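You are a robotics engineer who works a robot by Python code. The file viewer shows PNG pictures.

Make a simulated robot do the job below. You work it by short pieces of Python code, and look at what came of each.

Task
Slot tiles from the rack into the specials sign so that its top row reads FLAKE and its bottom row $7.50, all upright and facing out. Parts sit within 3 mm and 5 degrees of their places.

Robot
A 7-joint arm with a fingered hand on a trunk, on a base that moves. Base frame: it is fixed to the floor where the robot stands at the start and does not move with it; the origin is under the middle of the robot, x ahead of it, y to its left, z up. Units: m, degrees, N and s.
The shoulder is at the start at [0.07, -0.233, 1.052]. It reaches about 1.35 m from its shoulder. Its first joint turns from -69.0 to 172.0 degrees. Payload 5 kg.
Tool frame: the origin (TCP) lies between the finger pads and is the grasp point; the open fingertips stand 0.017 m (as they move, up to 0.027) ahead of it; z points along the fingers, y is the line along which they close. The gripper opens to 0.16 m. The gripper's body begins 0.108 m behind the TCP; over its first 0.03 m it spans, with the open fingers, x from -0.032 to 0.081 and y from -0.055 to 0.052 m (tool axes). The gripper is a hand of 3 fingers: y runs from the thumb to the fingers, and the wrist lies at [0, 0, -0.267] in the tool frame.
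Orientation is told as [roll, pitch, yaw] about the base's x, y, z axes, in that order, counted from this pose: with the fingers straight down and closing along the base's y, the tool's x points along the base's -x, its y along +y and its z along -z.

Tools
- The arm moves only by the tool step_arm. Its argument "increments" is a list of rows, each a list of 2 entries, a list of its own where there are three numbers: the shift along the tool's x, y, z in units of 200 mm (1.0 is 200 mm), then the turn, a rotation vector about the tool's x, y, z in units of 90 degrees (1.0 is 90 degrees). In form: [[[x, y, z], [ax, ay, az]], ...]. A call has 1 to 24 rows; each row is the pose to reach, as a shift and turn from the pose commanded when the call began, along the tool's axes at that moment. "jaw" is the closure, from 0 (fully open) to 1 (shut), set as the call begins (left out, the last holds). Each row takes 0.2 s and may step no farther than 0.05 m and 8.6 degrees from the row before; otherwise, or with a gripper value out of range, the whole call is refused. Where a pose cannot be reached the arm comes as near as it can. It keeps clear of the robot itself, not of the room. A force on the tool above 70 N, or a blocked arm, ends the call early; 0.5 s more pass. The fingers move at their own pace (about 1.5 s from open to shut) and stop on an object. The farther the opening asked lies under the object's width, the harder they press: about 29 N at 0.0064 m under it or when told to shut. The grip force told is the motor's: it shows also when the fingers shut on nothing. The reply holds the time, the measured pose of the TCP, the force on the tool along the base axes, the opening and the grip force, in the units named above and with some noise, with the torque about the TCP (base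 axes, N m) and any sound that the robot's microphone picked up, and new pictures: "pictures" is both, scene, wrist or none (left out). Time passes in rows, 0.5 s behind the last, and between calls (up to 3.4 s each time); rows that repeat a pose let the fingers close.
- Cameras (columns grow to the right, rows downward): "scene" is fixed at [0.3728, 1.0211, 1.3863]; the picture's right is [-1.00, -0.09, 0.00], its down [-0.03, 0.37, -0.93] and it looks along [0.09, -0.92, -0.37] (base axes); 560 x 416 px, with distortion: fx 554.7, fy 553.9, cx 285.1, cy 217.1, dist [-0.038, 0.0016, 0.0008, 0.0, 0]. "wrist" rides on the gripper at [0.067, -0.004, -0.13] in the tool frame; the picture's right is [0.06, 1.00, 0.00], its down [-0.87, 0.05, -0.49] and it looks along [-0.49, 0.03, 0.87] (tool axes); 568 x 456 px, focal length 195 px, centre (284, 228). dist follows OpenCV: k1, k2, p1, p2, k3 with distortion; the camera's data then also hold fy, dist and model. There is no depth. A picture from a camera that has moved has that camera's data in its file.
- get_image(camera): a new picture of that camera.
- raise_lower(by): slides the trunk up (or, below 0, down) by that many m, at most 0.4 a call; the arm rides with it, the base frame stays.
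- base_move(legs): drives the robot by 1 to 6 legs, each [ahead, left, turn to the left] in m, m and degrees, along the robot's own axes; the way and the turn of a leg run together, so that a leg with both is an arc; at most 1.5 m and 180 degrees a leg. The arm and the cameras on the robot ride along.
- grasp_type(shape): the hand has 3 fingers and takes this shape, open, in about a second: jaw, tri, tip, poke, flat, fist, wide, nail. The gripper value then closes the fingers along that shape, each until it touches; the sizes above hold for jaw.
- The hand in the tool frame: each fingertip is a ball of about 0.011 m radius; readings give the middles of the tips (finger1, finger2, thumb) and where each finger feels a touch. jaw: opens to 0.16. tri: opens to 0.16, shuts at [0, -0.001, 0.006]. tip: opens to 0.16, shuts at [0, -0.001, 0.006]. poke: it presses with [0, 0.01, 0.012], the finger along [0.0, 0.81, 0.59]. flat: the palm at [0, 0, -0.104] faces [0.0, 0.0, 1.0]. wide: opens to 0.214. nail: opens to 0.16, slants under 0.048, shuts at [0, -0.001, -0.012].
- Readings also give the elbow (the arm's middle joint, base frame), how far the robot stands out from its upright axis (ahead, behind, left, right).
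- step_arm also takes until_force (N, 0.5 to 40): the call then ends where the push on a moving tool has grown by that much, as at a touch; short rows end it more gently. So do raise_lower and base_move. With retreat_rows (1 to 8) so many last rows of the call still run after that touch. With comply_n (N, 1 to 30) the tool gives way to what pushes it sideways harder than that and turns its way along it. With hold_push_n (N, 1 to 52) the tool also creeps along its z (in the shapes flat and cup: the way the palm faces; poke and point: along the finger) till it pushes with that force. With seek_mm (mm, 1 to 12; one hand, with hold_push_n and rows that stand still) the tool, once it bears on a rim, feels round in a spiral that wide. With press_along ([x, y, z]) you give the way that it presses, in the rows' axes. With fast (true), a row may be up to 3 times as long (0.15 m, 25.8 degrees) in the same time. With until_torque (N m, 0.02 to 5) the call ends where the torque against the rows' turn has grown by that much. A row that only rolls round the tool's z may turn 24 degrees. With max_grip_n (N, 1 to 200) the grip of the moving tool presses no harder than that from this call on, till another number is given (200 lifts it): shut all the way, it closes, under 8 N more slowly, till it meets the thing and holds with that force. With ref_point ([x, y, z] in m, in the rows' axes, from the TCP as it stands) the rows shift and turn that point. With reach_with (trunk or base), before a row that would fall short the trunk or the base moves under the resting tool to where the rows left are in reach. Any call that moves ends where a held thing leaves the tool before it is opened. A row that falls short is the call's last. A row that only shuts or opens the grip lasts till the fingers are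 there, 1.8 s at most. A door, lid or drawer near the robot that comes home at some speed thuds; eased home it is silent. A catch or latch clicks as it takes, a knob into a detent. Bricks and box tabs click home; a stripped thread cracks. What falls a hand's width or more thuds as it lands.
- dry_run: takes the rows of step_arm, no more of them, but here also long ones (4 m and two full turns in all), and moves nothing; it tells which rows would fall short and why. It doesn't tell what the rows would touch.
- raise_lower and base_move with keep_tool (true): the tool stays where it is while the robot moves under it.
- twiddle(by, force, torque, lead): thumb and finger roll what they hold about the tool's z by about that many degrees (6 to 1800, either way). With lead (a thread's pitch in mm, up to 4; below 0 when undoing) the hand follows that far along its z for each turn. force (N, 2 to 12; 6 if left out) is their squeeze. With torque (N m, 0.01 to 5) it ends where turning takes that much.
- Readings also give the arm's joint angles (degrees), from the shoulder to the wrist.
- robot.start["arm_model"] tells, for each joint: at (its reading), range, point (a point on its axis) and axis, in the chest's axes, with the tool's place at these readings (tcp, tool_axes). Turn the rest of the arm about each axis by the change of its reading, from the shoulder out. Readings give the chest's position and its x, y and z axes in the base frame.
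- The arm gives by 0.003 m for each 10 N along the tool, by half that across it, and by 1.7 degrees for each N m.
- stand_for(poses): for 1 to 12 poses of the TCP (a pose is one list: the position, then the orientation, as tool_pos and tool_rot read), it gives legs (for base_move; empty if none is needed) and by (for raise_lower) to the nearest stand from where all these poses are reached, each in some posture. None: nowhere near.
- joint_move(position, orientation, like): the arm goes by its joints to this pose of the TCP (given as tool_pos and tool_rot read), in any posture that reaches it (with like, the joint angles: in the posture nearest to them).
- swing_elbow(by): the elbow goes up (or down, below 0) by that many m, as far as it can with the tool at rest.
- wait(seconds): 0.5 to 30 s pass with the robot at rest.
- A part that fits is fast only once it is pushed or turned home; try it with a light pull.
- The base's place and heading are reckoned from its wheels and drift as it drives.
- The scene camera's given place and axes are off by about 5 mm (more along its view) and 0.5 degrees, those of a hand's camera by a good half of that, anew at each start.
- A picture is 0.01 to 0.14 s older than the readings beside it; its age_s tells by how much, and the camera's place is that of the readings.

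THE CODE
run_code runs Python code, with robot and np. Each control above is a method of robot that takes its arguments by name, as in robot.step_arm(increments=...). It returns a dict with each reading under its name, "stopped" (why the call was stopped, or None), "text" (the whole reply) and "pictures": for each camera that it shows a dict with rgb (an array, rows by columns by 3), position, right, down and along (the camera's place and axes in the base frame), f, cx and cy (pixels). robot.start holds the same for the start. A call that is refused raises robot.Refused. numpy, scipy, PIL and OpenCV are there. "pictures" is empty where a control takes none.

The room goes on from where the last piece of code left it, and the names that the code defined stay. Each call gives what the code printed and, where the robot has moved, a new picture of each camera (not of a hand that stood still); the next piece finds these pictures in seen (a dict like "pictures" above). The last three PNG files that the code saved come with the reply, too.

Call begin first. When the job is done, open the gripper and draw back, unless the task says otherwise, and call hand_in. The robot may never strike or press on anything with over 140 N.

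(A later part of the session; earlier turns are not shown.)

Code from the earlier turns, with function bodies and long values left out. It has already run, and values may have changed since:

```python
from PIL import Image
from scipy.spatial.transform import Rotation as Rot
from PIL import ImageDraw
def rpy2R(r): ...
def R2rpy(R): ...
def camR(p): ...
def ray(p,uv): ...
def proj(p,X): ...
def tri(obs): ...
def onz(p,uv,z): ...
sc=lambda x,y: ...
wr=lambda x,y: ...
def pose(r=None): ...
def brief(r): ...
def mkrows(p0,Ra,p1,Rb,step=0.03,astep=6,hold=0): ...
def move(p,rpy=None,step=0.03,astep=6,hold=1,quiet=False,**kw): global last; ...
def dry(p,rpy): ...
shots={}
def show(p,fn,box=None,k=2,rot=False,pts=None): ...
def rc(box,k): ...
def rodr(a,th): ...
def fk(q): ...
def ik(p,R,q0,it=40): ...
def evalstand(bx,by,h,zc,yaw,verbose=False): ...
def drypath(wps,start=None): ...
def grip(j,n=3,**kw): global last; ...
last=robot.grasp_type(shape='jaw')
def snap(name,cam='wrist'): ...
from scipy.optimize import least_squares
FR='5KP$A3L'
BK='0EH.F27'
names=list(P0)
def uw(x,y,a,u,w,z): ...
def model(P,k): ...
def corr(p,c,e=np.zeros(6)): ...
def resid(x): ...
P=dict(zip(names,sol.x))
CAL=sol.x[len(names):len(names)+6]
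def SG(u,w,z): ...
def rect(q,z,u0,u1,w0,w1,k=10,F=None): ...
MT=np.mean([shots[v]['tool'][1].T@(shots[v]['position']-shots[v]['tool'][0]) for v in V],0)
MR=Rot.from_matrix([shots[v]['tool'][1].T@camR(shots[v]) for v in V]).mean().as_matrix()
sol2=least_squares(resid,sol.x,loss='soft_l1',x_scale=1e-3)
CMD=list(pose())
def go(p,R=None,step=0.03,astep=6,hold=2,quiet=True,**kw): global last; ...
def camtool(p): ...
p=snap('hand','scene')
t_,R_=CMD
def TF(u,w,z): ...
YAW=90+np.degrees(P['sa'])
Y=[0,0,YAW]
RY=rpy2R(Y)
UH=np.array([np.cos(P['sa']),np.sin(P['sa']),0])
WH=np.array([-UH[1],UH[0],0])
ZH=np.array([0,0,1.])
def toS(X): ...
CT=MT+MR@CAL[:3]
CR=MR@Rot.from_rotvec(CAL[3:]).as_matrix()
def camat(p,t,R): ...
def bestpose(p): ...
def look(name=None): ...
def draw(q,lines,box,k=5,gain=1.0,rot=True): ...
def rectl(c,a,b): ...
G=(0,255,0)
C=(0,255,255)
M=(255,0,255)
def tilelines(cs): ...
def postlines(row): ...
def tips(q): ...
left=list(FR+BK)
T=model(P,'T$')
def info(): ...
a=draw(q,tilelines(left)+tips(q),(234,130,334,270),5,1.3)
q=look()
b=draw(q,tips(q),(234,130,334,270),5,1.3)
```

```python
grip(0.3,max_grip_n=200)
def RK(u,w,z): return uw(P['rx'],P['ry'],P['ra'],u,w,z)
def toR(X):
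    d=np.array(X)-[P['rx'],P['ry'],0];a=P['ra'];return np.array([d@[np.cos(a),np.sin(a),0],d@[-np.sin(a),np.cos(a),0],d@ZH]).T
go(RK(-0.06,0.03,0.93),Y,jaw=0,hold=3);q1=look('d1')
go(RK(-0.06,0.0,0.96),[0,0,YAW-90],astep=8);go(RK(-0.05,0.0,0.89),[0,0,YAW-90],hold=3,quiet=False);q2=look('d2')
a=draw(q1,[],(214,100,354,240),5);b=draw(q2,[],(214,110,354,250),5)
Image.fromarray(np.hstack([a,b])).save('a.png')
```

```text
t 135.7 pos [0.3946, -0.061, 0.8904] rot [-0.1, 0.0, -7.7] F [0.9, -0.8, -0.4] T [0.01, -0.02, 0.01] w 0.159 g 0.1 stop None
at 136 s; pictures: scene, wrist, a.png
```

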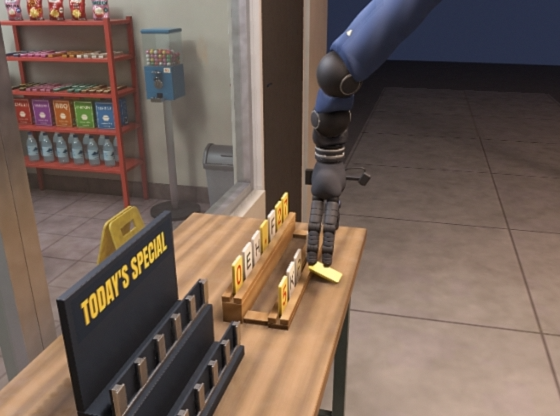

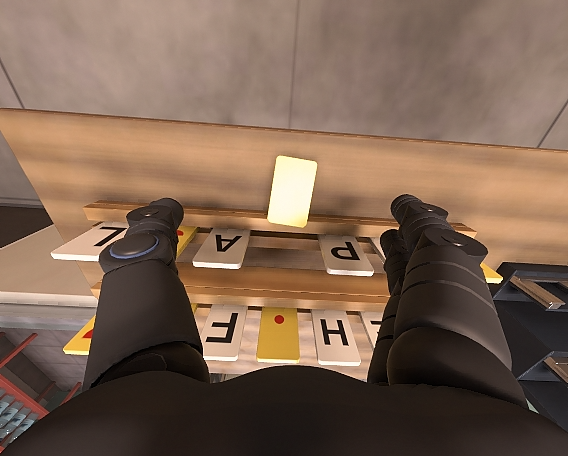

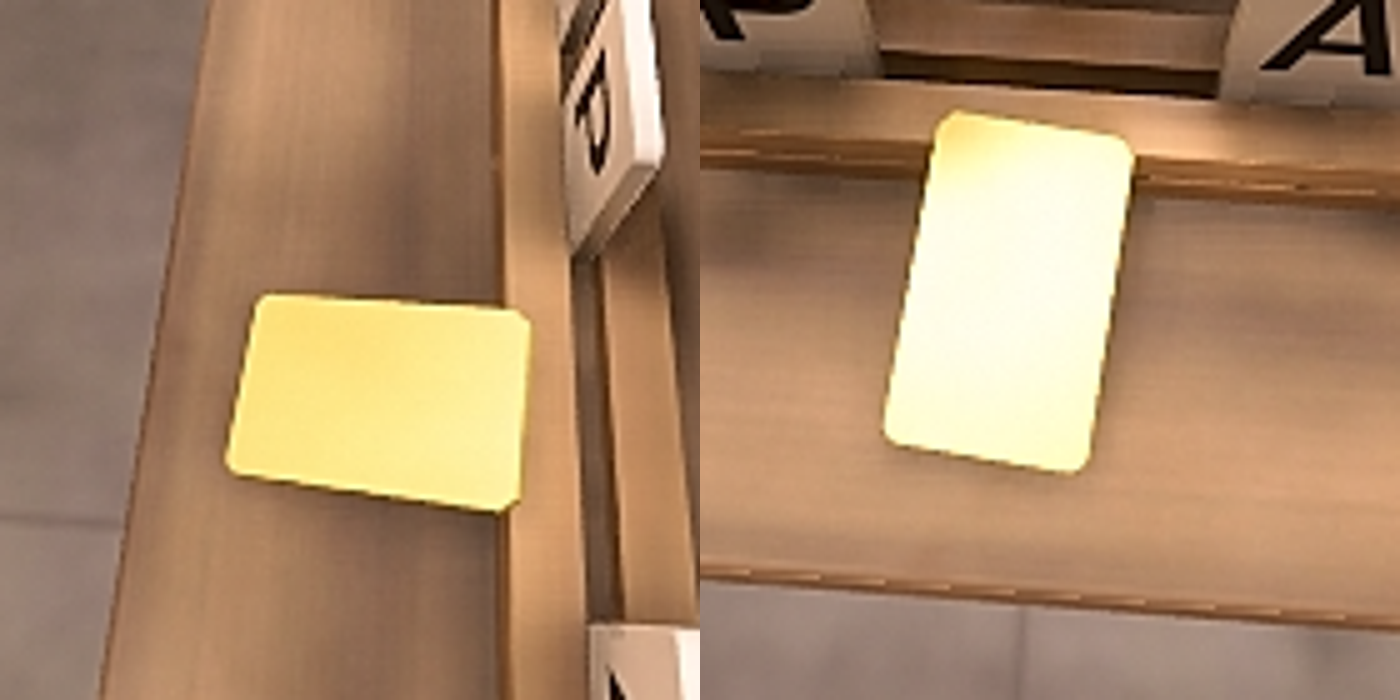

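```python
f1=rc((214,100,354,240),5);f2=rc((214,110,354,250),5)
cs=[]
for a,b in [((259,292),(181,441)),((533,310),(240,108)),((517,514),(438,140)),((223,471),(385,477))]:
    X,e=tri([(q1,f1(*a)),(q2,f2(*b))]);cs.append(X);print(toR(X),e)
print([np.linalg.norm(cs[i]-cs[i-1]) for i in range(4)])
for q,f,pts in ((q1,f1,[(210,0),(100,700)]),(q2,f2,[(0,568),(700,616)])):
    print([toR(onz(q,f(*a),0.8008)) for a in pts])
print('rail front top edge',toR(onz(q1,f1(503,200),0.825)),toR(onz(q2,f2(100,130),0.825)))
print('rail front bottom edge',toR(onz(q2,f2(100,170),0.8008)))
ch=np.array(last['chest position']);CA=np.array(last['chest axes']).T
def tiltR(th,base=None): # lean wrist toward the robot by th
    return Rot.from_rotvec(-WH*np.radians(th)).as_matrix()@(RY if base is None else base)
print(tiltR(90))
for th in (0,30,60,80,90):
    q,e,m=ik(CA.T@(RK(-0.12,0,0.81)-ch),CA.T@tiltR(th),last['joint angles'],80);print(th,q.round(),round(e,4),round(m))
```

```text
[-0.082   0.0308  0.8057] [array([-0. ,  0.1]), array([-0.1, -0.1])]
[-0.0138  0.0239  0.8302] [array([-0.1,  0.2]), array([-0.2, -0.1])]
[-0.0186 -0.0207  0.8297] [array([-0. ,  0.1]), array([-0.1, -0. ])]
[-0.0862 -0.0132  0.8038] [array([-0.1,  0.2]), array([-0.3, -0.2])]
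[np.float64(0.04420017399542153), np.float64(0.07274331814437959), np.float64(0.04480430750516323), np.float64(0.07274188522556496)]
[array([-0.1079,  0.1242,  0.8008]), array([-0.1083, -0.0621,  0.8008])]
[array([-0.1084,  0.0651,  0.8008]), array([-0.1079, -0.0775,  0.8008])]
rail front top edge [-0.0198  0.0531  0.825 ] [-0.0187  0.0561  0.825 ]
rail front bottom edge [-0.0176  0.0616  0.8008]
[[-0.1369 -0.      0.9906]
 [-0.9906  0.     -0.1369]
 [-0.     -1.     -0.    ]]
0 [  8. 119. -92. 105.  -6.  14. -42.] 0.0 28
30 [  -1.  115. -104.  114.   36.  -19.  -49.] 0.0 30
60 [  25.   98. -141.  111.   84.  -38.  -80.] 0.0162 0
80 [ -66.   77.  -37.  102.   84.  -34. -101.] 0.1696 0
90 [ -66.   34.   16.  102.   64.   -1. -113.] 0.1028 0
at 136 s; pictures: none, as the robot has not moved
```

```python
go(RK(-0.05,0.0,0.97),[0,0,YAW-90]);go(RK(-0.03,0.1,0.97),Y,astep=8,jaw=0.83)
T=model(P,'T5');go(T+[0,0,.03],Y,hold=2)
go(T-UH*.0005+[0,0,-.012],Y,step=0.008,until_force=4,quiet=False)
grip(1.0,n=4,max_grip_n=5);info()
ims=[]
def rec():
    q=look();ims.append(np.array(draw(q,[],(264,140,304,260),6,1.3)));return q
rec()
go(CMD[0]+[0,0,.005],step=0.003);info();rec()
for i in range(3):
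    last=robot.wait(seconds=3);info();rec()
for i in range(3):
    go(CMD[0]+[0,0,.003],step=0.003,hold=0);go(CMD[0]+[0,0,-.003],step=0.003,hold=0)
info();rec()
Image.fromarray(np.hstack(ims)).save('a.png')
```

```text
t 143.9 pos [0.4708, 0.1156, 0.8691] rot [0.2, 0.2, 82.2] F [-0.6, 0.3, 0.3] T [0.02, 0.0, -0.04] w 0.0283 g 0.0 stop None
{'wrist_force': [0.1, 0.1, 0.1], 'mean force': [-0.02, -0.1, 0.15], 'torque': [0.0, 0.0, 0.02], 'width': 0.0036, 'grasp_force': 4.6, 'fingertips': [[0.0147, 0.0127, 0.006], [-0.0154, 0.0126, 0.0067], [0.0002, -0.0119, 0.0052]], 'touch': [[0.0156, 0.0034, 0.0064], [-0.0156, 0.0038, 0.0062], [-0.0004, -0.0023, 0.0054]]}
{'wrist_force': [0.8, 1.0, 0.4], 'mean force': [0.29, 0.09, -0.11], 'torque': [-0.01, 0.0, 0.03], 'width': 0.0036, 'grasp_force': 5.6, 'fingertips': [[0.0147, 0.0127, 0.006], [-0.0154, 0.0126, 0.0067], [0.0002, -0.0119, 0.0052]], 'touch': [[0.0149, 0.0039, 0.0062], [-0.0147, 0.0038, 0.0066], [0.0001, -0.0017, 0.0058]]}
{'wrist_force': [0.2, -0.5, -0.7], 'mean force': [-0.11, 0.08, -0.07], 'torque': [-0.01, 0.0, 0.03], 'width': 0.0036, 'grasp_force': 4.8, 'fingertips': [[0.0147, 0.0127, 0.006], [-0.0154, 0.0126, 0.0067], [0.0002, -0.0119, 0.0052]], 'touch': [[0.0148, 0.0037, 0.0062], [-0.0151, 0.0041, 0.0054], [-0.0002, -0.0021, 0.0051]]}
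{'wrist_force': [0.5, 0.6, 0.1], 'mean force': [-0.19, 0.2, -0.08], 'torque': [0.01, -0.01, -0.02], 'width': 0.0036, 'grasp_force': 5.1, 'fingertips': [[0.0147, 0.0127, 0.006], [-0.0154, 0.0126, 0.0067], [0.0002, -0.0119, 0.0052]], 'touch': [[0.0145, 0.0046, 0.0059], [-0.015, 0.0036, 0.0066], [-0.0008, -0.0022, 0.0045]]}
{'wrist_force': [-0.1, -0.1, -0.4], 'mean force': [-0.04, -0.04, -0.23], 'torque': [0.02, -0.01, 0.01], 'width': 0.0027, 'grasp_force': 4.5, 'fingertips': [[0.0148, 0.0118, 0.0055], [-0.0141, 0.0114, 0.0056], [0.0007, -0.0129, 0.0046]], 'touch': [[0.0153, 0.003, 0.0064], [-0.0153, 0.0031, 0.0062], [-0.0003, -0.0031, 0.0051]]}
{'wrist_force': [-0.3, 0.3, -1.5], 'torque': [-0.01, 0.0, -0.02], 'width': 0.0027, 'grasp_force': 5.2, 'fingertips': [[0.0148, 0.0118, 0.0055], [-0.0141, 0.0114, 0.0056], [0.0007, -0.0129, 0.0046]], 'touch': [[0.0154, 0.0028, 0.0063], [-0.0151, 0.0034, 0.0062], [0.0008, -0.003, 0.0044]]}
at 159 s; pictures: scene, wrist, a.png
```

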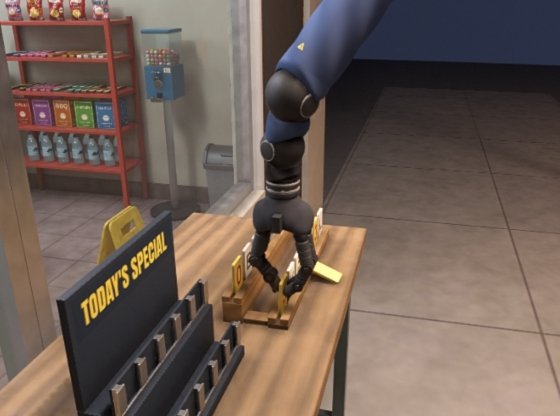

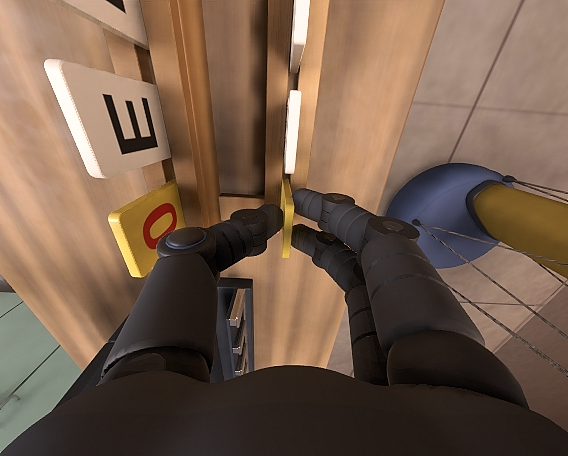

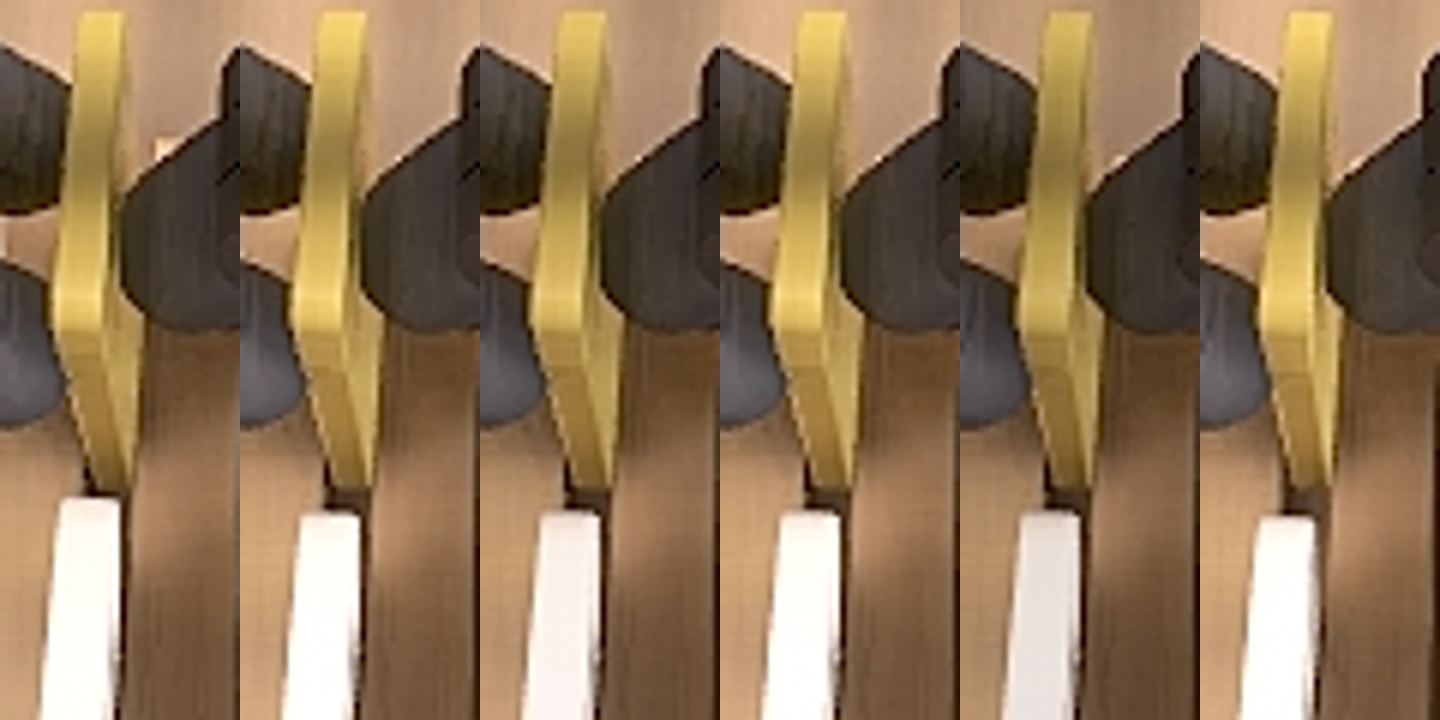

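```python
ims=[]
def rec():
    q=look();ims.append(np.array(draw(q,[],(264,150,304,270),6,1.3)));return q
for dz in (.005,.003,.004):
    go(CMD[0]+[0,0,dz],step=0.002);info();rec()
for i in range(2):
    last=robot.wait(seconds=4);info();q=rec()
Image.fromarray(np.hstack(ims)).save('a.png')
show(snap('tmp','scene'),'b.png',box=(245,230,325,330),k=6)
```

```text
{'wrist_force': [-0.5, -0.6, -0.6], 'mean force': [-0.53, -0.16, -0.11], 'torque': [-0.02, 0.02, 0.0], 'width': 0.0027, 'grasp_force': 4.9, 'fingertips': [[0.0148, 0.0118, 0.0055], [-0.0141, 0.0114, 0.0056], [0.0007, -0.0129, 0.0046]], 'touch': [[0.0153, 0.0027, 0.0053], [-0.0152, 0.0025, 0.0063], [0.0005, -0.0037, 0.0052]]}
{'wrist_force': [0.0, -0.9, -0.6], 'mean force': [-0.03, -0.3, -0.31], 'torque': [-0.02, 0.02, -0.01], 'width': 0.0027, 'grasp_force': 5.2, 'fingertips': [[0.0148, 0.0118, 0.0055], [-0.0141, 0.0114, 0.0056], [0.0007, -0.0129, 0.0046]], 'touch': [[0.0154, 0.0035, 0.0055], [-0.0154, 0.0034, 0.006], [-0.0005, -0.0034, 0.0048]]}
{'wrist_force': [-0.4, 0.1, 0.1], 'mean force': [-0.39, -0.27, -0.22], 'torque': [0.04, 0.01, 0.03], 'width': 0.0027, 'grasp_force': 4.7, 'fingertips': [[0.0148, 0.0118, 0.0055], [-0.0141, 0.0114, 0.0056], [0.0007, -0.0129, 0.0046]], 'touch': [[0.0155, 0.0025, 0.0059], [-0.0152, 0.0035, 0.0056], [0.0003, -0.0025, 0.0054]]}
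{'wrist_force': [0.4, -1.1, -1.0], 'mean force': [0.1, 0.06, -0.22], 'torque': [-0.01, -0.02, -0.02], 'width': 0.0027, 'grasp_force': 5.3, 'fingertips': [[0.0148, 0.0118, 0.0055], [-0.0141, 0.0114, 0.0056], [0.0007, -0.0129, 0.0046]], 'touch': [[0.0149, 0.0025, 0.0066], [-0.0154, 0.003, 0.0064], [-0.0001, -0.0038, 0.0053]]}
{'wrist_force': [-0.9, 0.2, -0.4], 'mean force': [-0.06, -0.08, -0.24], 'torque': [-0.01, 0.01, -0.01], 'width': 0.0027, 'grasp_force': 5.3, 'fingertips': [[0.0148, 0.0118, 0.0055], [-0.0141, 0.0114, 0.0056], [0.0007, -0.0129, 0.0046]], 'touch': [[0.015, 0.003, 0.0062], [-0.0155, 0.0027, 0.0059], [0.0003, -0.003, 0.0051]]}
at 170 s; pictures: scene, wrist, a.png, b.png
```

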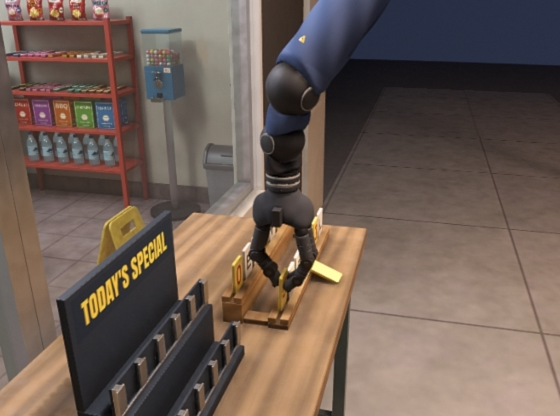

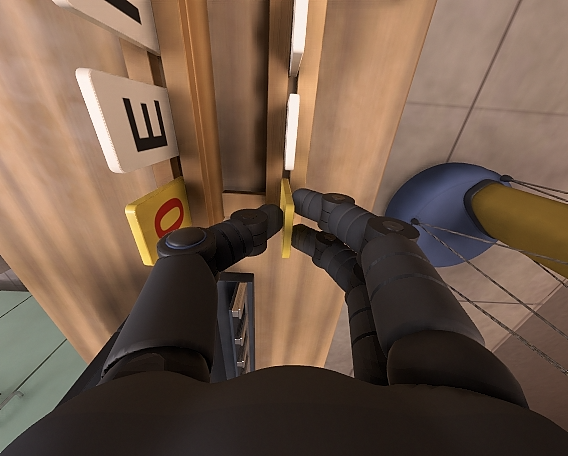

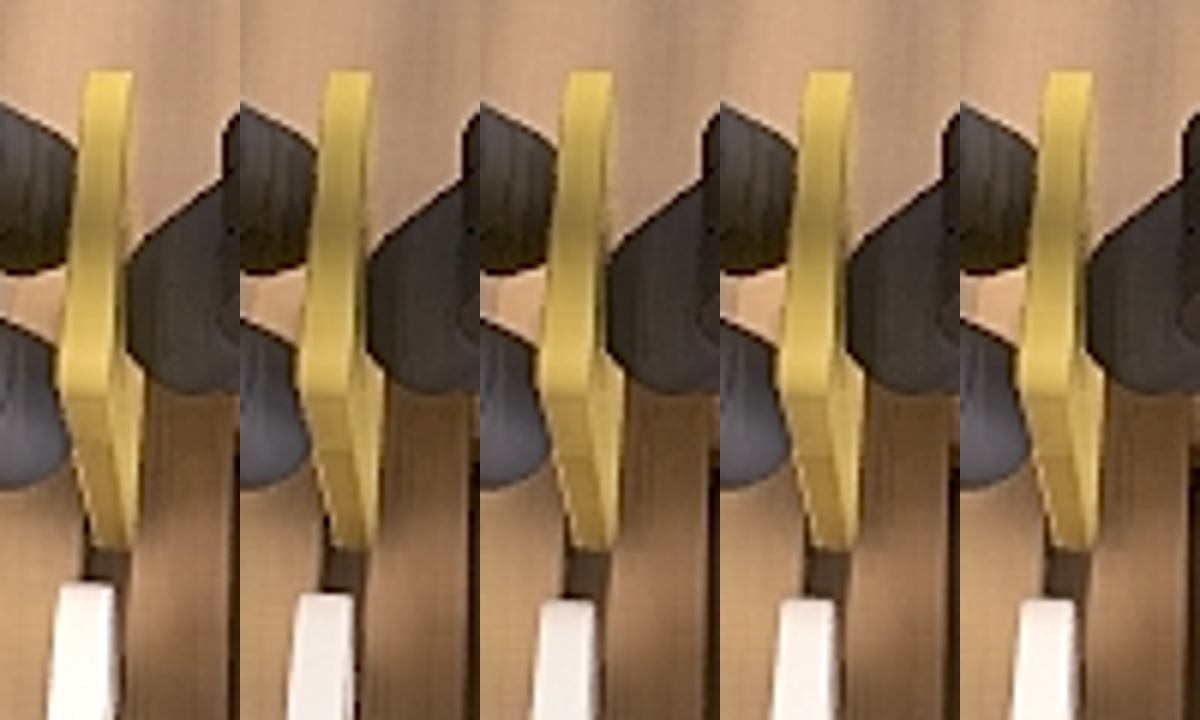

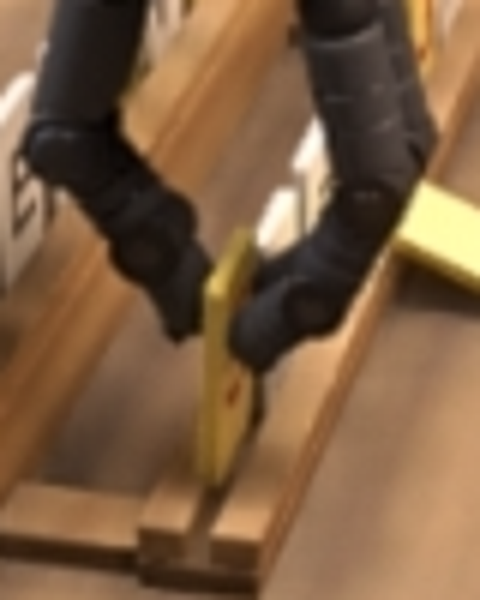

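```python
from scipy.spatial import ConvexHull
from scipy.ndimage import map_coordinates
TW,TH,TT,TR=0.0438,0.0722,0.006,0.004
def outline():
    pts=[]
    for cx,cz,a0 in ((TW/2-TR,TR,-90),(TW/2-TR,TH-TR,0),(-TW/2+TR,TH-TR,90),(-TW/2+TR,TR,180)):
        for a in np.radians(np.linspace(a0,a0+90,5)): pts.append((cx+TR*np.cos(a),cz+TR*np.sin(a)))
    return np.array(pts)
OL=outline()
TV=np.array([[x,y,z] for y in(-TT/2,TT/2) for x,z in OL])
# h = tile pose in tool frame: pinch point (x,y,top z), rotvec deg
def hR(h): return Rot.from_rotvec(h[3:],degrees=True).as_matrix()
def hpts(h,X): return np.array([h[0],h[1],0.0055])+(np.atleast_2d(X)+[0,0,h[2]-0.0055])@hR(h).T
def toolcam(q): return camat(q,np.zeros(3),np.eye(3))
def tilewire(q,h,col=C):
    W=q['t']+hpts(h,TV)@q['R'].T;n=len(OL)
    return [(np.vstack([W[:n],W[:1]]),col),(np.vstack([W[n:],W[n:n+1]]),col)]
def fittile(q,h0,sig=(.0012,.0015,.002,6,.7,1.5),verbose=True):
    c=toolcam(q);img=q['rgb'].astype(float);h=np.array(h0,float);h0=h.copy()
    samp=lambda uv:np.stack([map_coordinates(img[...,k],[uv[...,1],uv[...,0]],order=1) for k in range(3)],-1)
    for rad in (5,3,2,1.5,1.2):
        uv=proj(c,hpts(h,TV));hv=ConvexHull(uv).vertices;cen=uv.mean(0);Xs=[];Ns=[];Ts=[]
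        for i,j in zip(hv,np.roll(hv,-1)):
            d=uv[j]-uv[i];L=np.linalg.norm(d)
            if L<.7: continue
            n=np.array([d[1],-d[0]])/L
            for f in (np.arange(int(L)+1)+.5)/(int(L)+1):
                X=TV[i]*(1-f)+TV[j]*f;p=proj(c,hpts(h,X))[0];ss=np.arange(-rad,rad+.01,.1)
                a=samp(p+np.outer(ss-.6,n));b=samp(p+np.outer(ss+.6,n))
                if samp(p-1.5*n[None]).max()<70: continue
                g=np.linalg.norm(a-b,axis=1)*(a.sum(1)>b.sum(1)-30);k=g.argmax()
                if g[k]<25 or k in(0,len(ss)-1): continue
                m=(np.abs(ss-ss[k])<.8)&(g>.7*g[k]);s_=(ss[m]*g[m]).sum()/g[m].sum()
                Xs.append(X);Ns.append(n);Ts.append(p+s_*n)
        Xs,Ns,Ts=map(np.array,(Xs,Ns,Ts))
        fun=lambda x:np.r_[((proj(c,hpts(x,Xs))-Ts)*Ns).sum(1)/.5,(x-h0)/np.array(sig)]
        h=least_squares(fun,h,loss='cauchy',x_scale=np.array(sig)).x
    if verbose: print('tile in hand',(h[:3]*1000).round(1),h[3:].round(1),'n',len(Xs),'med',np.median(np.abs(fun(h)[:-6])).round(2)*.5,'bottom',(hpts(h,[0,0,TH])[0]*1000).round(1))
    return h
def slot(row,i): return SG(0 if row=='t' else P['ub'],(2-i)*P['pit'],P['zt'] if row=='t' else P['zb'])
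left.remove('5')
go([*CMD[0][:2],0.95],step=0.01);info()
Sx=slot('b',3)
go(Sx+[0,0,.085]-UH*.004,step=0.015,hold=3);info()
q=look();h=fittile(q,[0,0,-.012,3,0,0])
a=draw(q,[],(249,140,319,270),7,1.3);b=draw(q,tilewire(q,h)+postlines('b'),(249,140,319,270),7,1.3)
Image.fromarray(np.hstack([a,b])).save('a.png')
```

```text
{'wrist_force': [0.7, -0.1, -0.7], 'mean force': [0.14, 0.31, -0.04], 'torque': [-0.02, 0.01, 0.02], 'width': 0.0027, 'grasp_force': 5.4, 'fingertips': [[0.0148, 0.0118, 0.0055], [-0.0141, 0.0114, 0.0056], [0.0007, -0.0129, 0.0046]], 'touch': [[0.0147, 0.0027, 0.0065], [-0.0153, 0.0035, 0.0057], [-0.0003, -0.0029, 0.0049]]}
{'wrist_force': [-0.2, 0.4, -1.2], 'mean force': [0.06, 0.6, -0.4], 'torque': [0.0, 0.02, 0.01], 'width': 0.0027, 'grasp_force': 4.9, 'fingertips': [[0.0148, 0.0118, 0.0055], [-0.0141, 0.0114, 0.0056], [0.0007, -0.0129, 0.0046]], 'touch': [[0.0151, 0.0027, 0.0065], [-0.0149, 0.0032, 0.0066], [0.0006, -0.0035, 0.0055]]}
tile in hand [-6.4  1.8  0.1] [ 4.1  6.5 -1.6] n 91 med 0.255 bottom [ 1.1 -3.1 71.7]
at 176 s; pictures: scene, wrist, a.png
```

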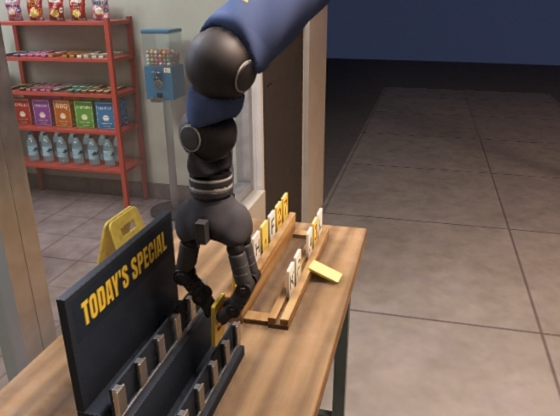

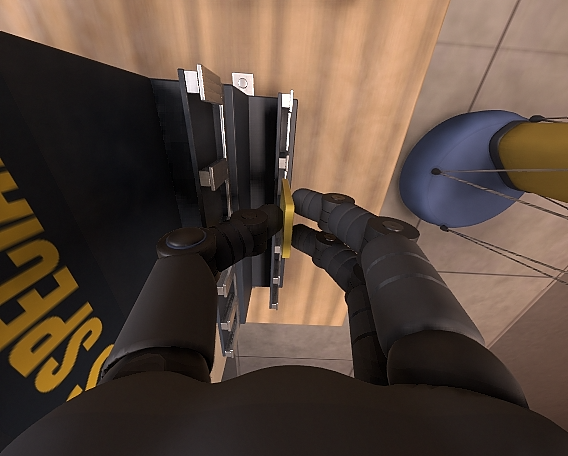

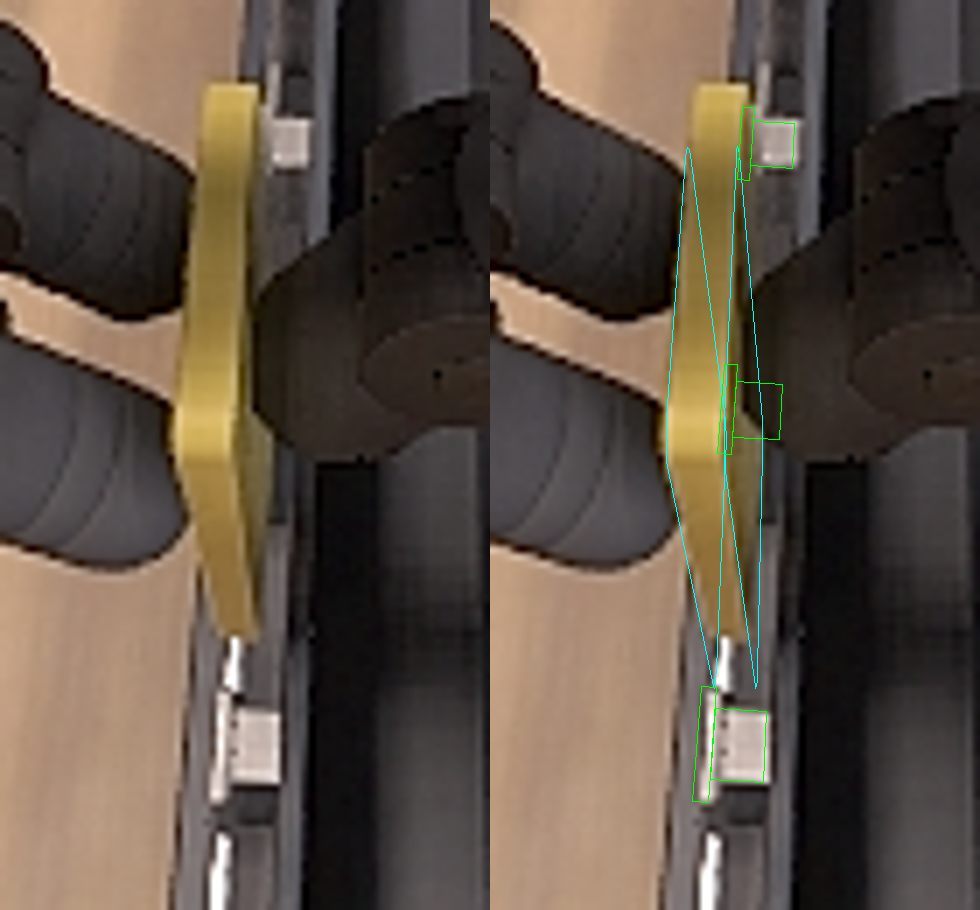

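```python
def fittile(q,h0,kind='y',sig=(.001,.0012,.0015,5,.7,1.),verbose=True):
    c=toolcam(q);rgb=q['rgb'].astype(float);h=np.array(h0,float);h0=h.copy()
    if kind=='y': img=np.clip((rgb[...,1]-rgb[...,2])-0.6*np.maximum(rgb[...,0]-rgb[...,1],0),0,55)
    else: img=np.clip(rgb[...,2]-1.5*np.maximum(rgb[...,0]-rgb[...,2]-10,0),0,130)/2
    mx=rgb.max(2)
    samp=lambda uv,im=img:map_coordinates(im,[uv[...,1],uv[...,0]],order=1)
    for rad in (5,4,3,2,1.5,1.5):
        uv=proj(c,hpts(h,TV));hv=ConvexHull(uv).vertices;Xs=[];Ns=[];Ts=[]
        for i,j in zip(hv,np.roll(hv,-1)):
            d=uv[j]-uv[i];L=np.linalg.norm(d)
            if L<1.5: continue
            n=np.array([d[1],-d[0]])/L;N=int(L*(3 if L<10 else 1))+1
            for f in (np.arange(N)+.5)/N:
                X=TV[i]*(1-f)+TV[j]*f;p=proj(c,hpts(h,X))[0];ss=np.arange(-rad,rad+.01,.1)
                if n[0]<-.5 and 202<p[1]<236: continue   # behind the thumb
                g=samp(p+np.outer(ss-.7,n))-samp(p+np.outer(ss+.7,n));k=g.argmax()
                if g[k]<8 or k in(0,len(ss)-1): continue
                m=(np.abs(ss-ss[k])<1)&(g>.6*g[k]);s_=(ss[m]*g[m]).sum()/g[m].sum()
                Xs.append(X);Ns.append(n);Ts.append(p+s_*n)
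        Xs,Ns,Ts=map(np.array,(Xs,Ns,Ts))
        fun=lambda x:np.r_[((proj(c,hpts(x,Xs))-Ts)*Ns).sum(1)/1.5,(x-h0)/np.array(sig)]
        h=least_squares(fun,h,loss='soft_l1',x_scale=np.array(sig)).x
    if verbose: print('tile in hand',(h[:3]*1000).round(1),h[3:].round(1),'n',len(Xs),'med',np.median(np.abs(fun(h)[:-6])).round(2)*1.5,'bottom',(hpts(h,[0,0,TH])[0]*1000).round(1))
    return h
h=fittile(q,[0,0,-.012,3,0,0])
a=draw(q,[],(259,160,309,270),7,1.3);b=draw(q,tilewire(q,h)+postlines('b'),(259,160,309,270),7,1.3)
Image.fromarray(np.hstack([a,b])).save('a.png')
```

```text
tile in hand [ -3.7   0.3 -13.7] [ 2.7 -0.  -0.2] n 160 med 0.22499999999999998 bottom [-3.8 -2.2 58.5]
at 176 s; pictures: a.png
```

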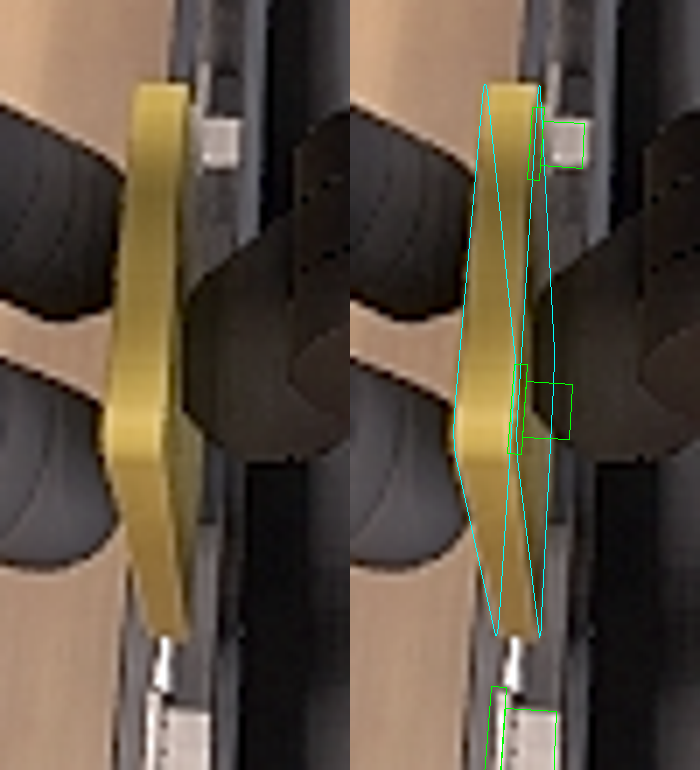

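```python
from scipy.ndimage import gaussian_filter
def signoff(q,row,posts,verbose=True):
    # shift (du,dw) of the post tops as seen, against the model
    g=np.sqrt(q['rgb'].astype(float).mean(2));tot=0;ds=np.arange(-30,31)*1e-4;out=[]
    E=[]
    for w in np.linspace(-.004,.004,7): E.append((.004,w,1,0))
    for u in np.linspace(-.002,.003,5): E+= [(u,.00525,0,1),(u,-.00525,0,-1)]
    for w in np.linspace(-.007,.007,7): E.append((-.0064,w,-1,0))
    for w in (-.0075,.0075): E.append((-.004,w,1,0))
    E+=[(-.0052,.0085,0,1),(-.0052,-.0085,0,-1)]
    E=np.array(E);DU,DW=np.meshgrid(ds,ds,indexing='ij')
    for i in posts:
        c=model(P,'p%s%d'%(row,i));sc_=0
        for u,w,nu,nw in E:
            v=0
            for sg in (-1,1):
                X=c+np.outer(DU.ravel()+u+sg*nu*.0007,UH)+np.outer(DW.ravel()+w+sg*nw*.0007,WH);uv=proj(q,X)
                v=v-sg*map_coordinates(g,[uv[:,1],uv[:,0]],order=1)
            sc_=sc_+v
        sc_=gaussian_filter(sc_.reshape(DU.shape),3);k=np.unravel_index(sc_.argmax(),sc_.shape);out.append((i,round(ds[k[0]]*1e3,1),round(ds[k[1]]*1e3,1),round(sc_.max()/len(E),1)));tot=tot+sc_
    k=np.unravel_index(tot.argmax(),tot.shape)
    if verbose: print('posts',[tuple(map(float,o)) for o in out],'->',round(ds[k[0]]*1e3,1),round(ds[k[1]]*1e3,1))
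    return ds[k[0]]*UH+ds[k[1]]*WH
def shifted(q,d):
    q=dict(q);q['position']=q['position']-d;q['t']=q['t']-d;return q
def handfor(h,R,target): return target-R@hpts(h,[0,0,TH])[0]
def tileerr(q,h,Sx):
    b=q['t']+hpts(h,[[0,0,TH],[TW/2,0,TH],[-TW/2,0,TH]])@q['R'].T;e=toS(b)-toS(Sx)
    ax=q['R']@hR(h)@[0,0,1]
    print('bottom err u,w,z mm',(e[0]*1000).round(1),'ends u',(e[1:,0]*1000).round(1),'lean u,w deg',np.degrees([ax@UH,ax@WH]).round(1));return e[0]
go(handfor(h,RY,Sx+[0,0,.004]),RY,step=0.005,hold=3)
q=look('i5');d=signoff(q,'b',[4,5]);q=shifted(q,d);h=fittile(q,h);e=tileerr(q,h,Sx)
def pair(q,h,row,fn='a.png',box=(259,150,309,265)):
    a=draw(q,[],box,7,1.3);b=draw(q,tilewire(q,h)+postlines(row),box,7,1.3);Image.fromarray(np.hstack([a,b])).save(fn)
pair(q,h,'b')
```

```text
posts [(4.0, 0.2, 0.5, 5.1), (5.0, -0.1, 0.0, 6.2)] -> 0.0 0.2
tile in hand [ -3.9   0.4 -13.4] [ 2.7  0.  -0.4] n 141 med 0.24 bottom [-3.9 -2.1 58.7]
bottom err u,w,z mm [-1.1 -1.3  3.4] ends u [-0.9 -1.2] lean u,w deg [ 2.5 -0.2]
at 178 s; pictures: scene, wrist, a.png
```

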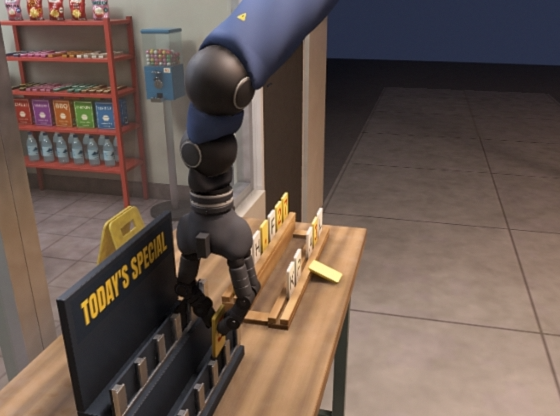

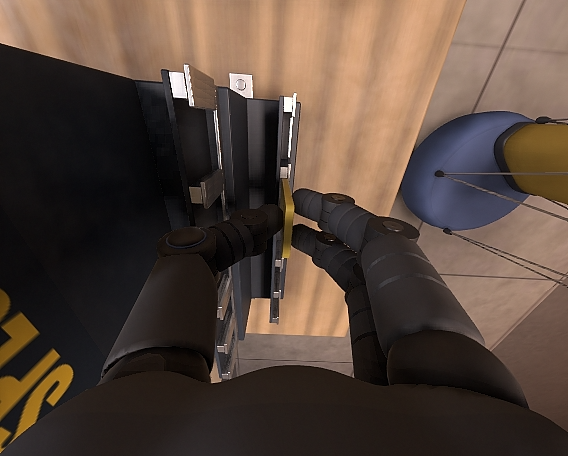

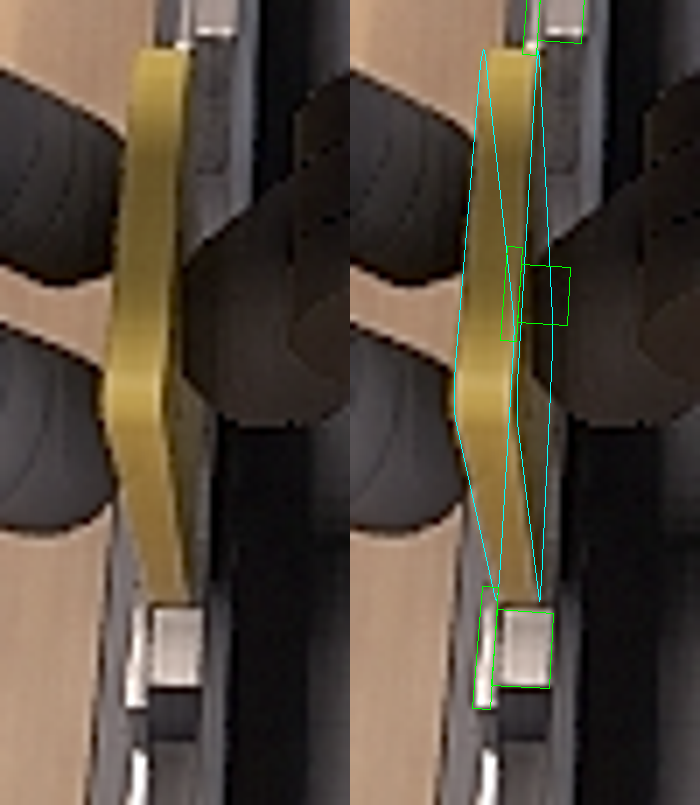

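```python
def check(row,i,kind,fn='a.png',posts=None):
    global q,h
    q=look();d=signoff(q,row,posts or [k for k in (i+1,i+2) if k<=5]);q=shifted(q,d);h=fittile(q,h,kind);e=tileerr(q,h,slot(row,i));pair(q,h,row,fn);return e
go(CMD[0]-e[0]*UH-e[1]*WH,hold=3)
e=check('b',3,'y')
go(CMD[0]-e[0]*UH*.6-e[1]*WH*.6,hold=2)
go(CMD[0]-ZH*.012,step=.0015,until_force=2,quiet=False);info()
e=check('b',3,'y','b.png')
```

```text
posts [(4.0, -0.3, 1.1, 5.4), (5.0, -0.6, 0.8, 5.4)] -> -0.5 1.0
tile in hand [ -3.7   0.6 -13.7] [ 0.7  0.8 -1.3] n 151 med 0.24 bottom [-3.  -0.  58.5]
bottom err u,w,z mm [-1.9 -1.3  3.3] ends u [-1.4 -2.3] lean u,w deg [ 0.6 -0.9]
t 181.3 pos [0.5506, 0.3252, 0.9138] rot [0.2, 0.2, 82.2] F [0.4, 0.1, -0.8] T [0.01, -0.01, -0.01] w 0.0029 g 4.8 stop None
{'wrist_force': [0.4, 0.1, -0.8], 'mean force': [0.07, 0.02, -0.02], 'torque': [0.01, -0.01, -0.01], 'width': 0.0029, 'grasp_force': 4.8, 'fingertips': [[0.0148, 0.0118, 0.0055], [-0.0141, 0.0114, 0.0056], [0.0007, -0.0129, 0.0046]], 'touch': [[0.0144, 0.0023, 0.006], [-0.015, 0.0028, 0.0054], [-0.0001, -0.0032, 0.0049]]}
posts [(4.0, 0.2, 1.0, 5.3), (5.0, -0.1, 0.5, 5.6)] -> 0.0 0.7
tile in hand [ -4.1   0.6 -13.4] [-0.1  0.7 -1.4] n 142 med 0.255 bottom [-3.4  0.7 58.8]
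bottom err u,w,z mm [-0.7  0.2 -9.1] ends u [-0.1 -1.3] lean u,w deg [-0.2 -0.9]
at 181 s; pictures: scene, wrist, a.png, b.png
```

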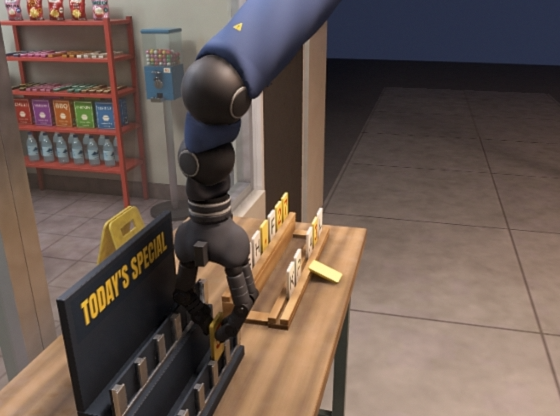

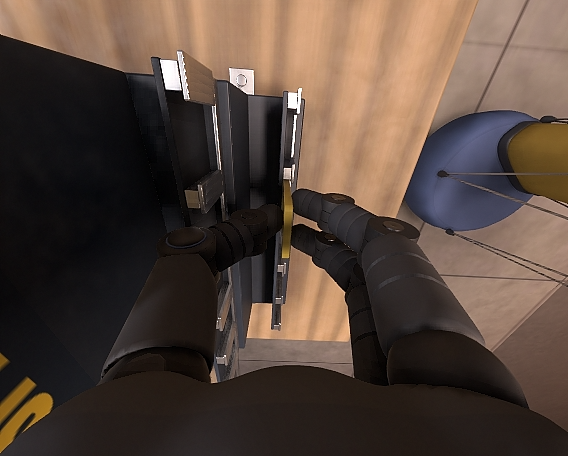

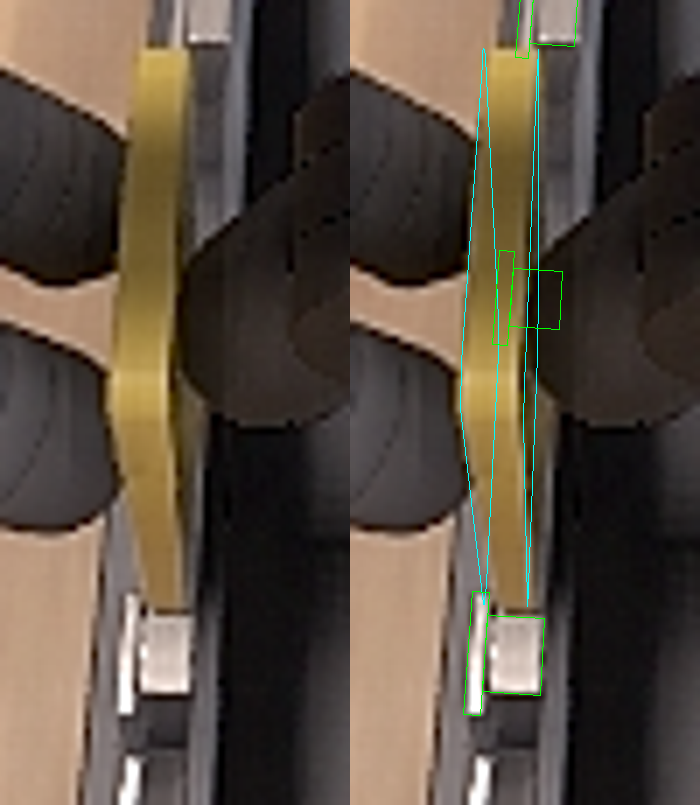

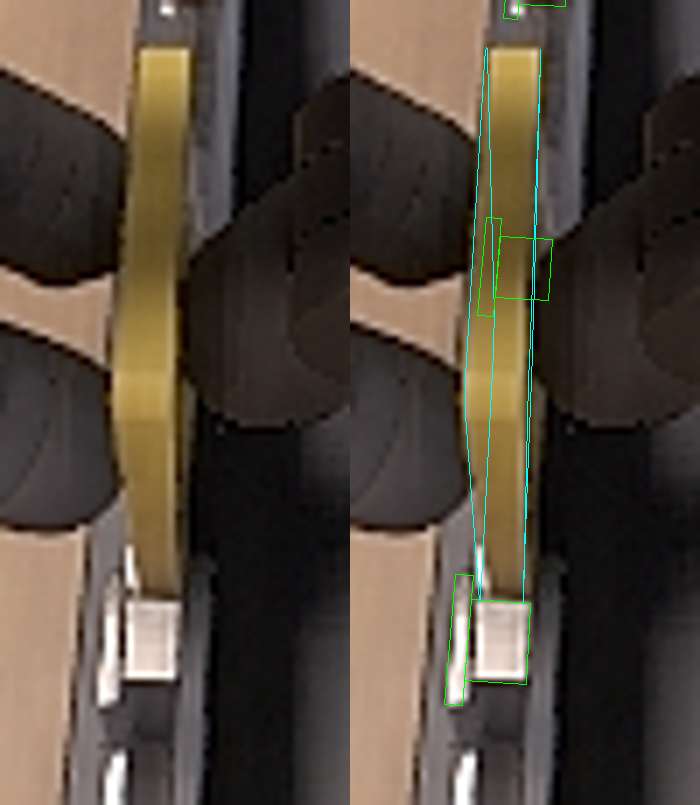

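```python
go(CMD[0]-UH*.0015-ZH*.006,step=.0015,until_force=2.5,quiet=False)
def tilt_about_ball(R):
    c=CMD[0]+CMD[1]@[0,0,.0055];return c-R@[0,0,.0055]
R=tiltR(6);go(tilt_about_ball(R),R,astep=2,quiet=False)
go(CMD[0]-ZH*.010,step=.0015,until_force=2.5,quiet=False);info()
h[3]=-5;e=check('b',3,'y','a.png')
show(snap('tmp','scene'),'b.png',box=(165,270,265,390),k=6)
```

```text
t 182.9 pos [0.5487, 0.3255, 0.9085] rot [0.2, 0.2, 82.2] F [0.1, 0.0, -0.4] T [0.02, -0.02, -0.03] w 0.004 g 5.2 stop None
t 184.3 pos [0.5474, 0.3255, 0.9076] rot [-5.7, -0.1, 82.1] F [-0.1, -0.6, 1.0] T [0.0, 0.02, 0.01] w 0.0046 g 5.4 stop None
t 186.3 pos [0.5486, 0.3251, 0.8984] rot [-5.7, -0.1, 82.1] F [-0.1, 0.0, 1.8] T [0.01, -0.02, 0.02] w 0.0047 g 5.2 stop None
{'wrist_force': [-0.1, 0.0, 1.8], 'mean force': [0.51, -0.26, 1.32], 'torque': [0.01, -0.02, 0.02], 'width': 0.0047, 'grasp_force': 5.2, 'fingertips': [[0.0148, 0.0118, 0.0055], [-0.0141, 0.0114, 0.0056], [0.0007, -0.0129, 0.0046]], 'touch': [[0.0145, 0.0033, 0.0065], [-0.0149, 0.0031, 0.0064], [-0.0001, -0.0032, 0.0043]]}
posts [(4.0, -0.1, 0.5, 5.8), (5.0, -0.2, 0.0, 5.9)] -> -0.2 0.2
tile in hand [ -4.4   0.2 -13.6] [-3.4  0.7 -0.8] n 125 med 0.18 bottom [-3.7  3.3 58.5]
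bottom err u,w,z mm [  0.2   1.3 -24.5] ends u [ 0.5 -0. ] lean u,w deg [ 2.5 -0.7]
at 186 s; pictures: scene, wrist, a.png, b.png
```

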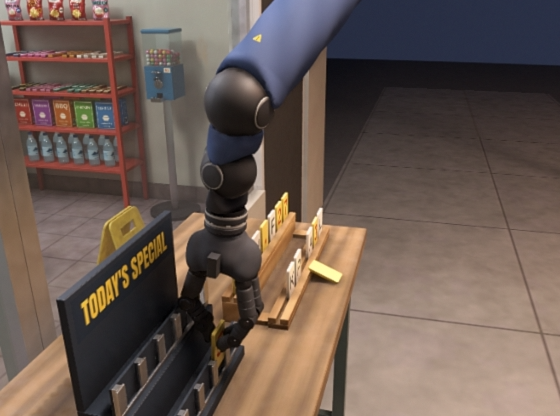

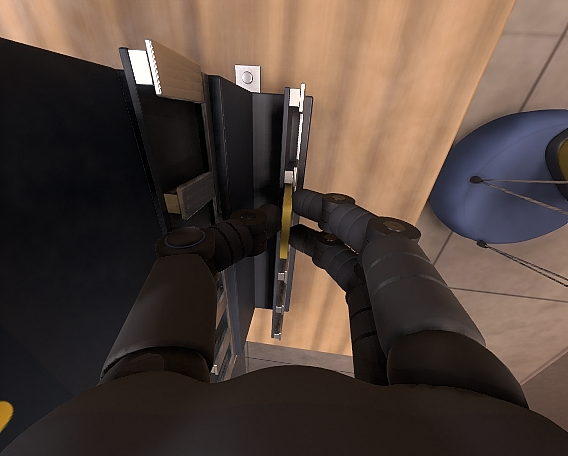

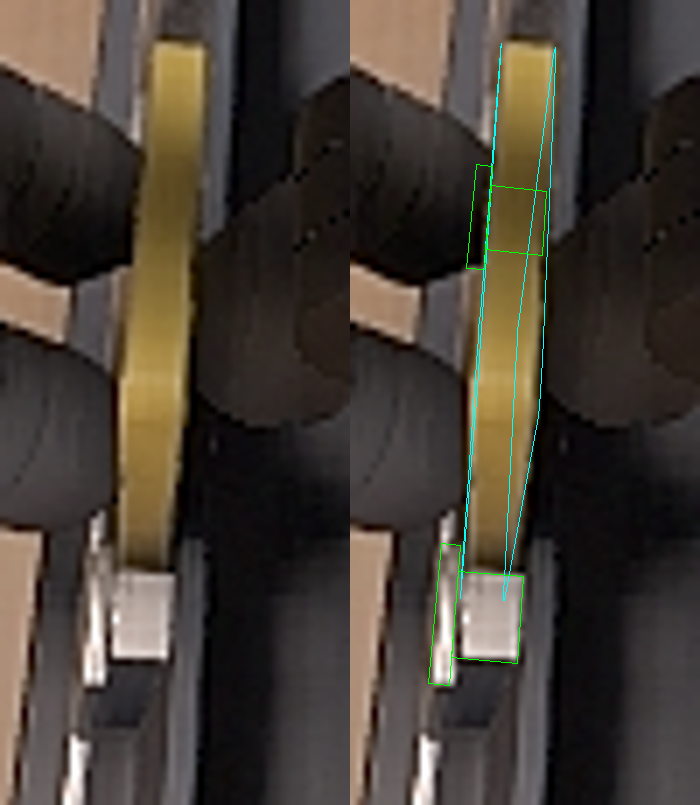

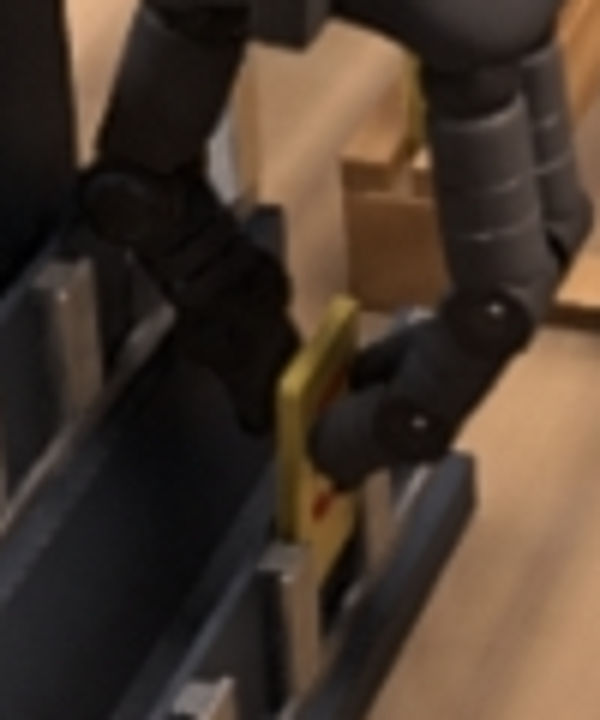

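```python
grip(0.935,n=4);brief(last);print([l for l in last['text'].split('\n') if 'sound' in l or 'touch' in l or 'mean' in l])
go(CMD[0]+ZH*.025-UH*.001,step=.004,until_force=5,quiet=False)
go(CMD[0]+ZH*.04-UH*.01,RY,step=.015,hold=3)
q=look()
def seated(row,i): return [(rectl(slot(row,i)+ZH*(-.047+TH),UH*.003,WH*.022),C)]
draw(q,postlines('b')+seated('b',3),(234,110,334,250),5,1.3).save('a.png')
show(snap('tmp','scene'),'b.png',box=(165,270,265,390),k=5)
```

```text
t 187.9 pos [0.5486, 0.3254, 0.8985] rot [-5.7, -0.1, 82.1] F [0.0, -0.1, -0.4] T [0.01, -0.02, 0.0] w 0.0115 g 0.0 stop None
['mean force: [0.45, -0.05, 0.2]']
t 190.1 pos [0.547, 0.3259, 0.9226] rot [-5.7, -0.1, 82.1] F [-0.6, 0.0, 0.5] T [0.01, 0.01, -0.01] w 0.0119 g 0.0 stop None
at 191 s; pictures: scene, wrist, a.png, b.png
```

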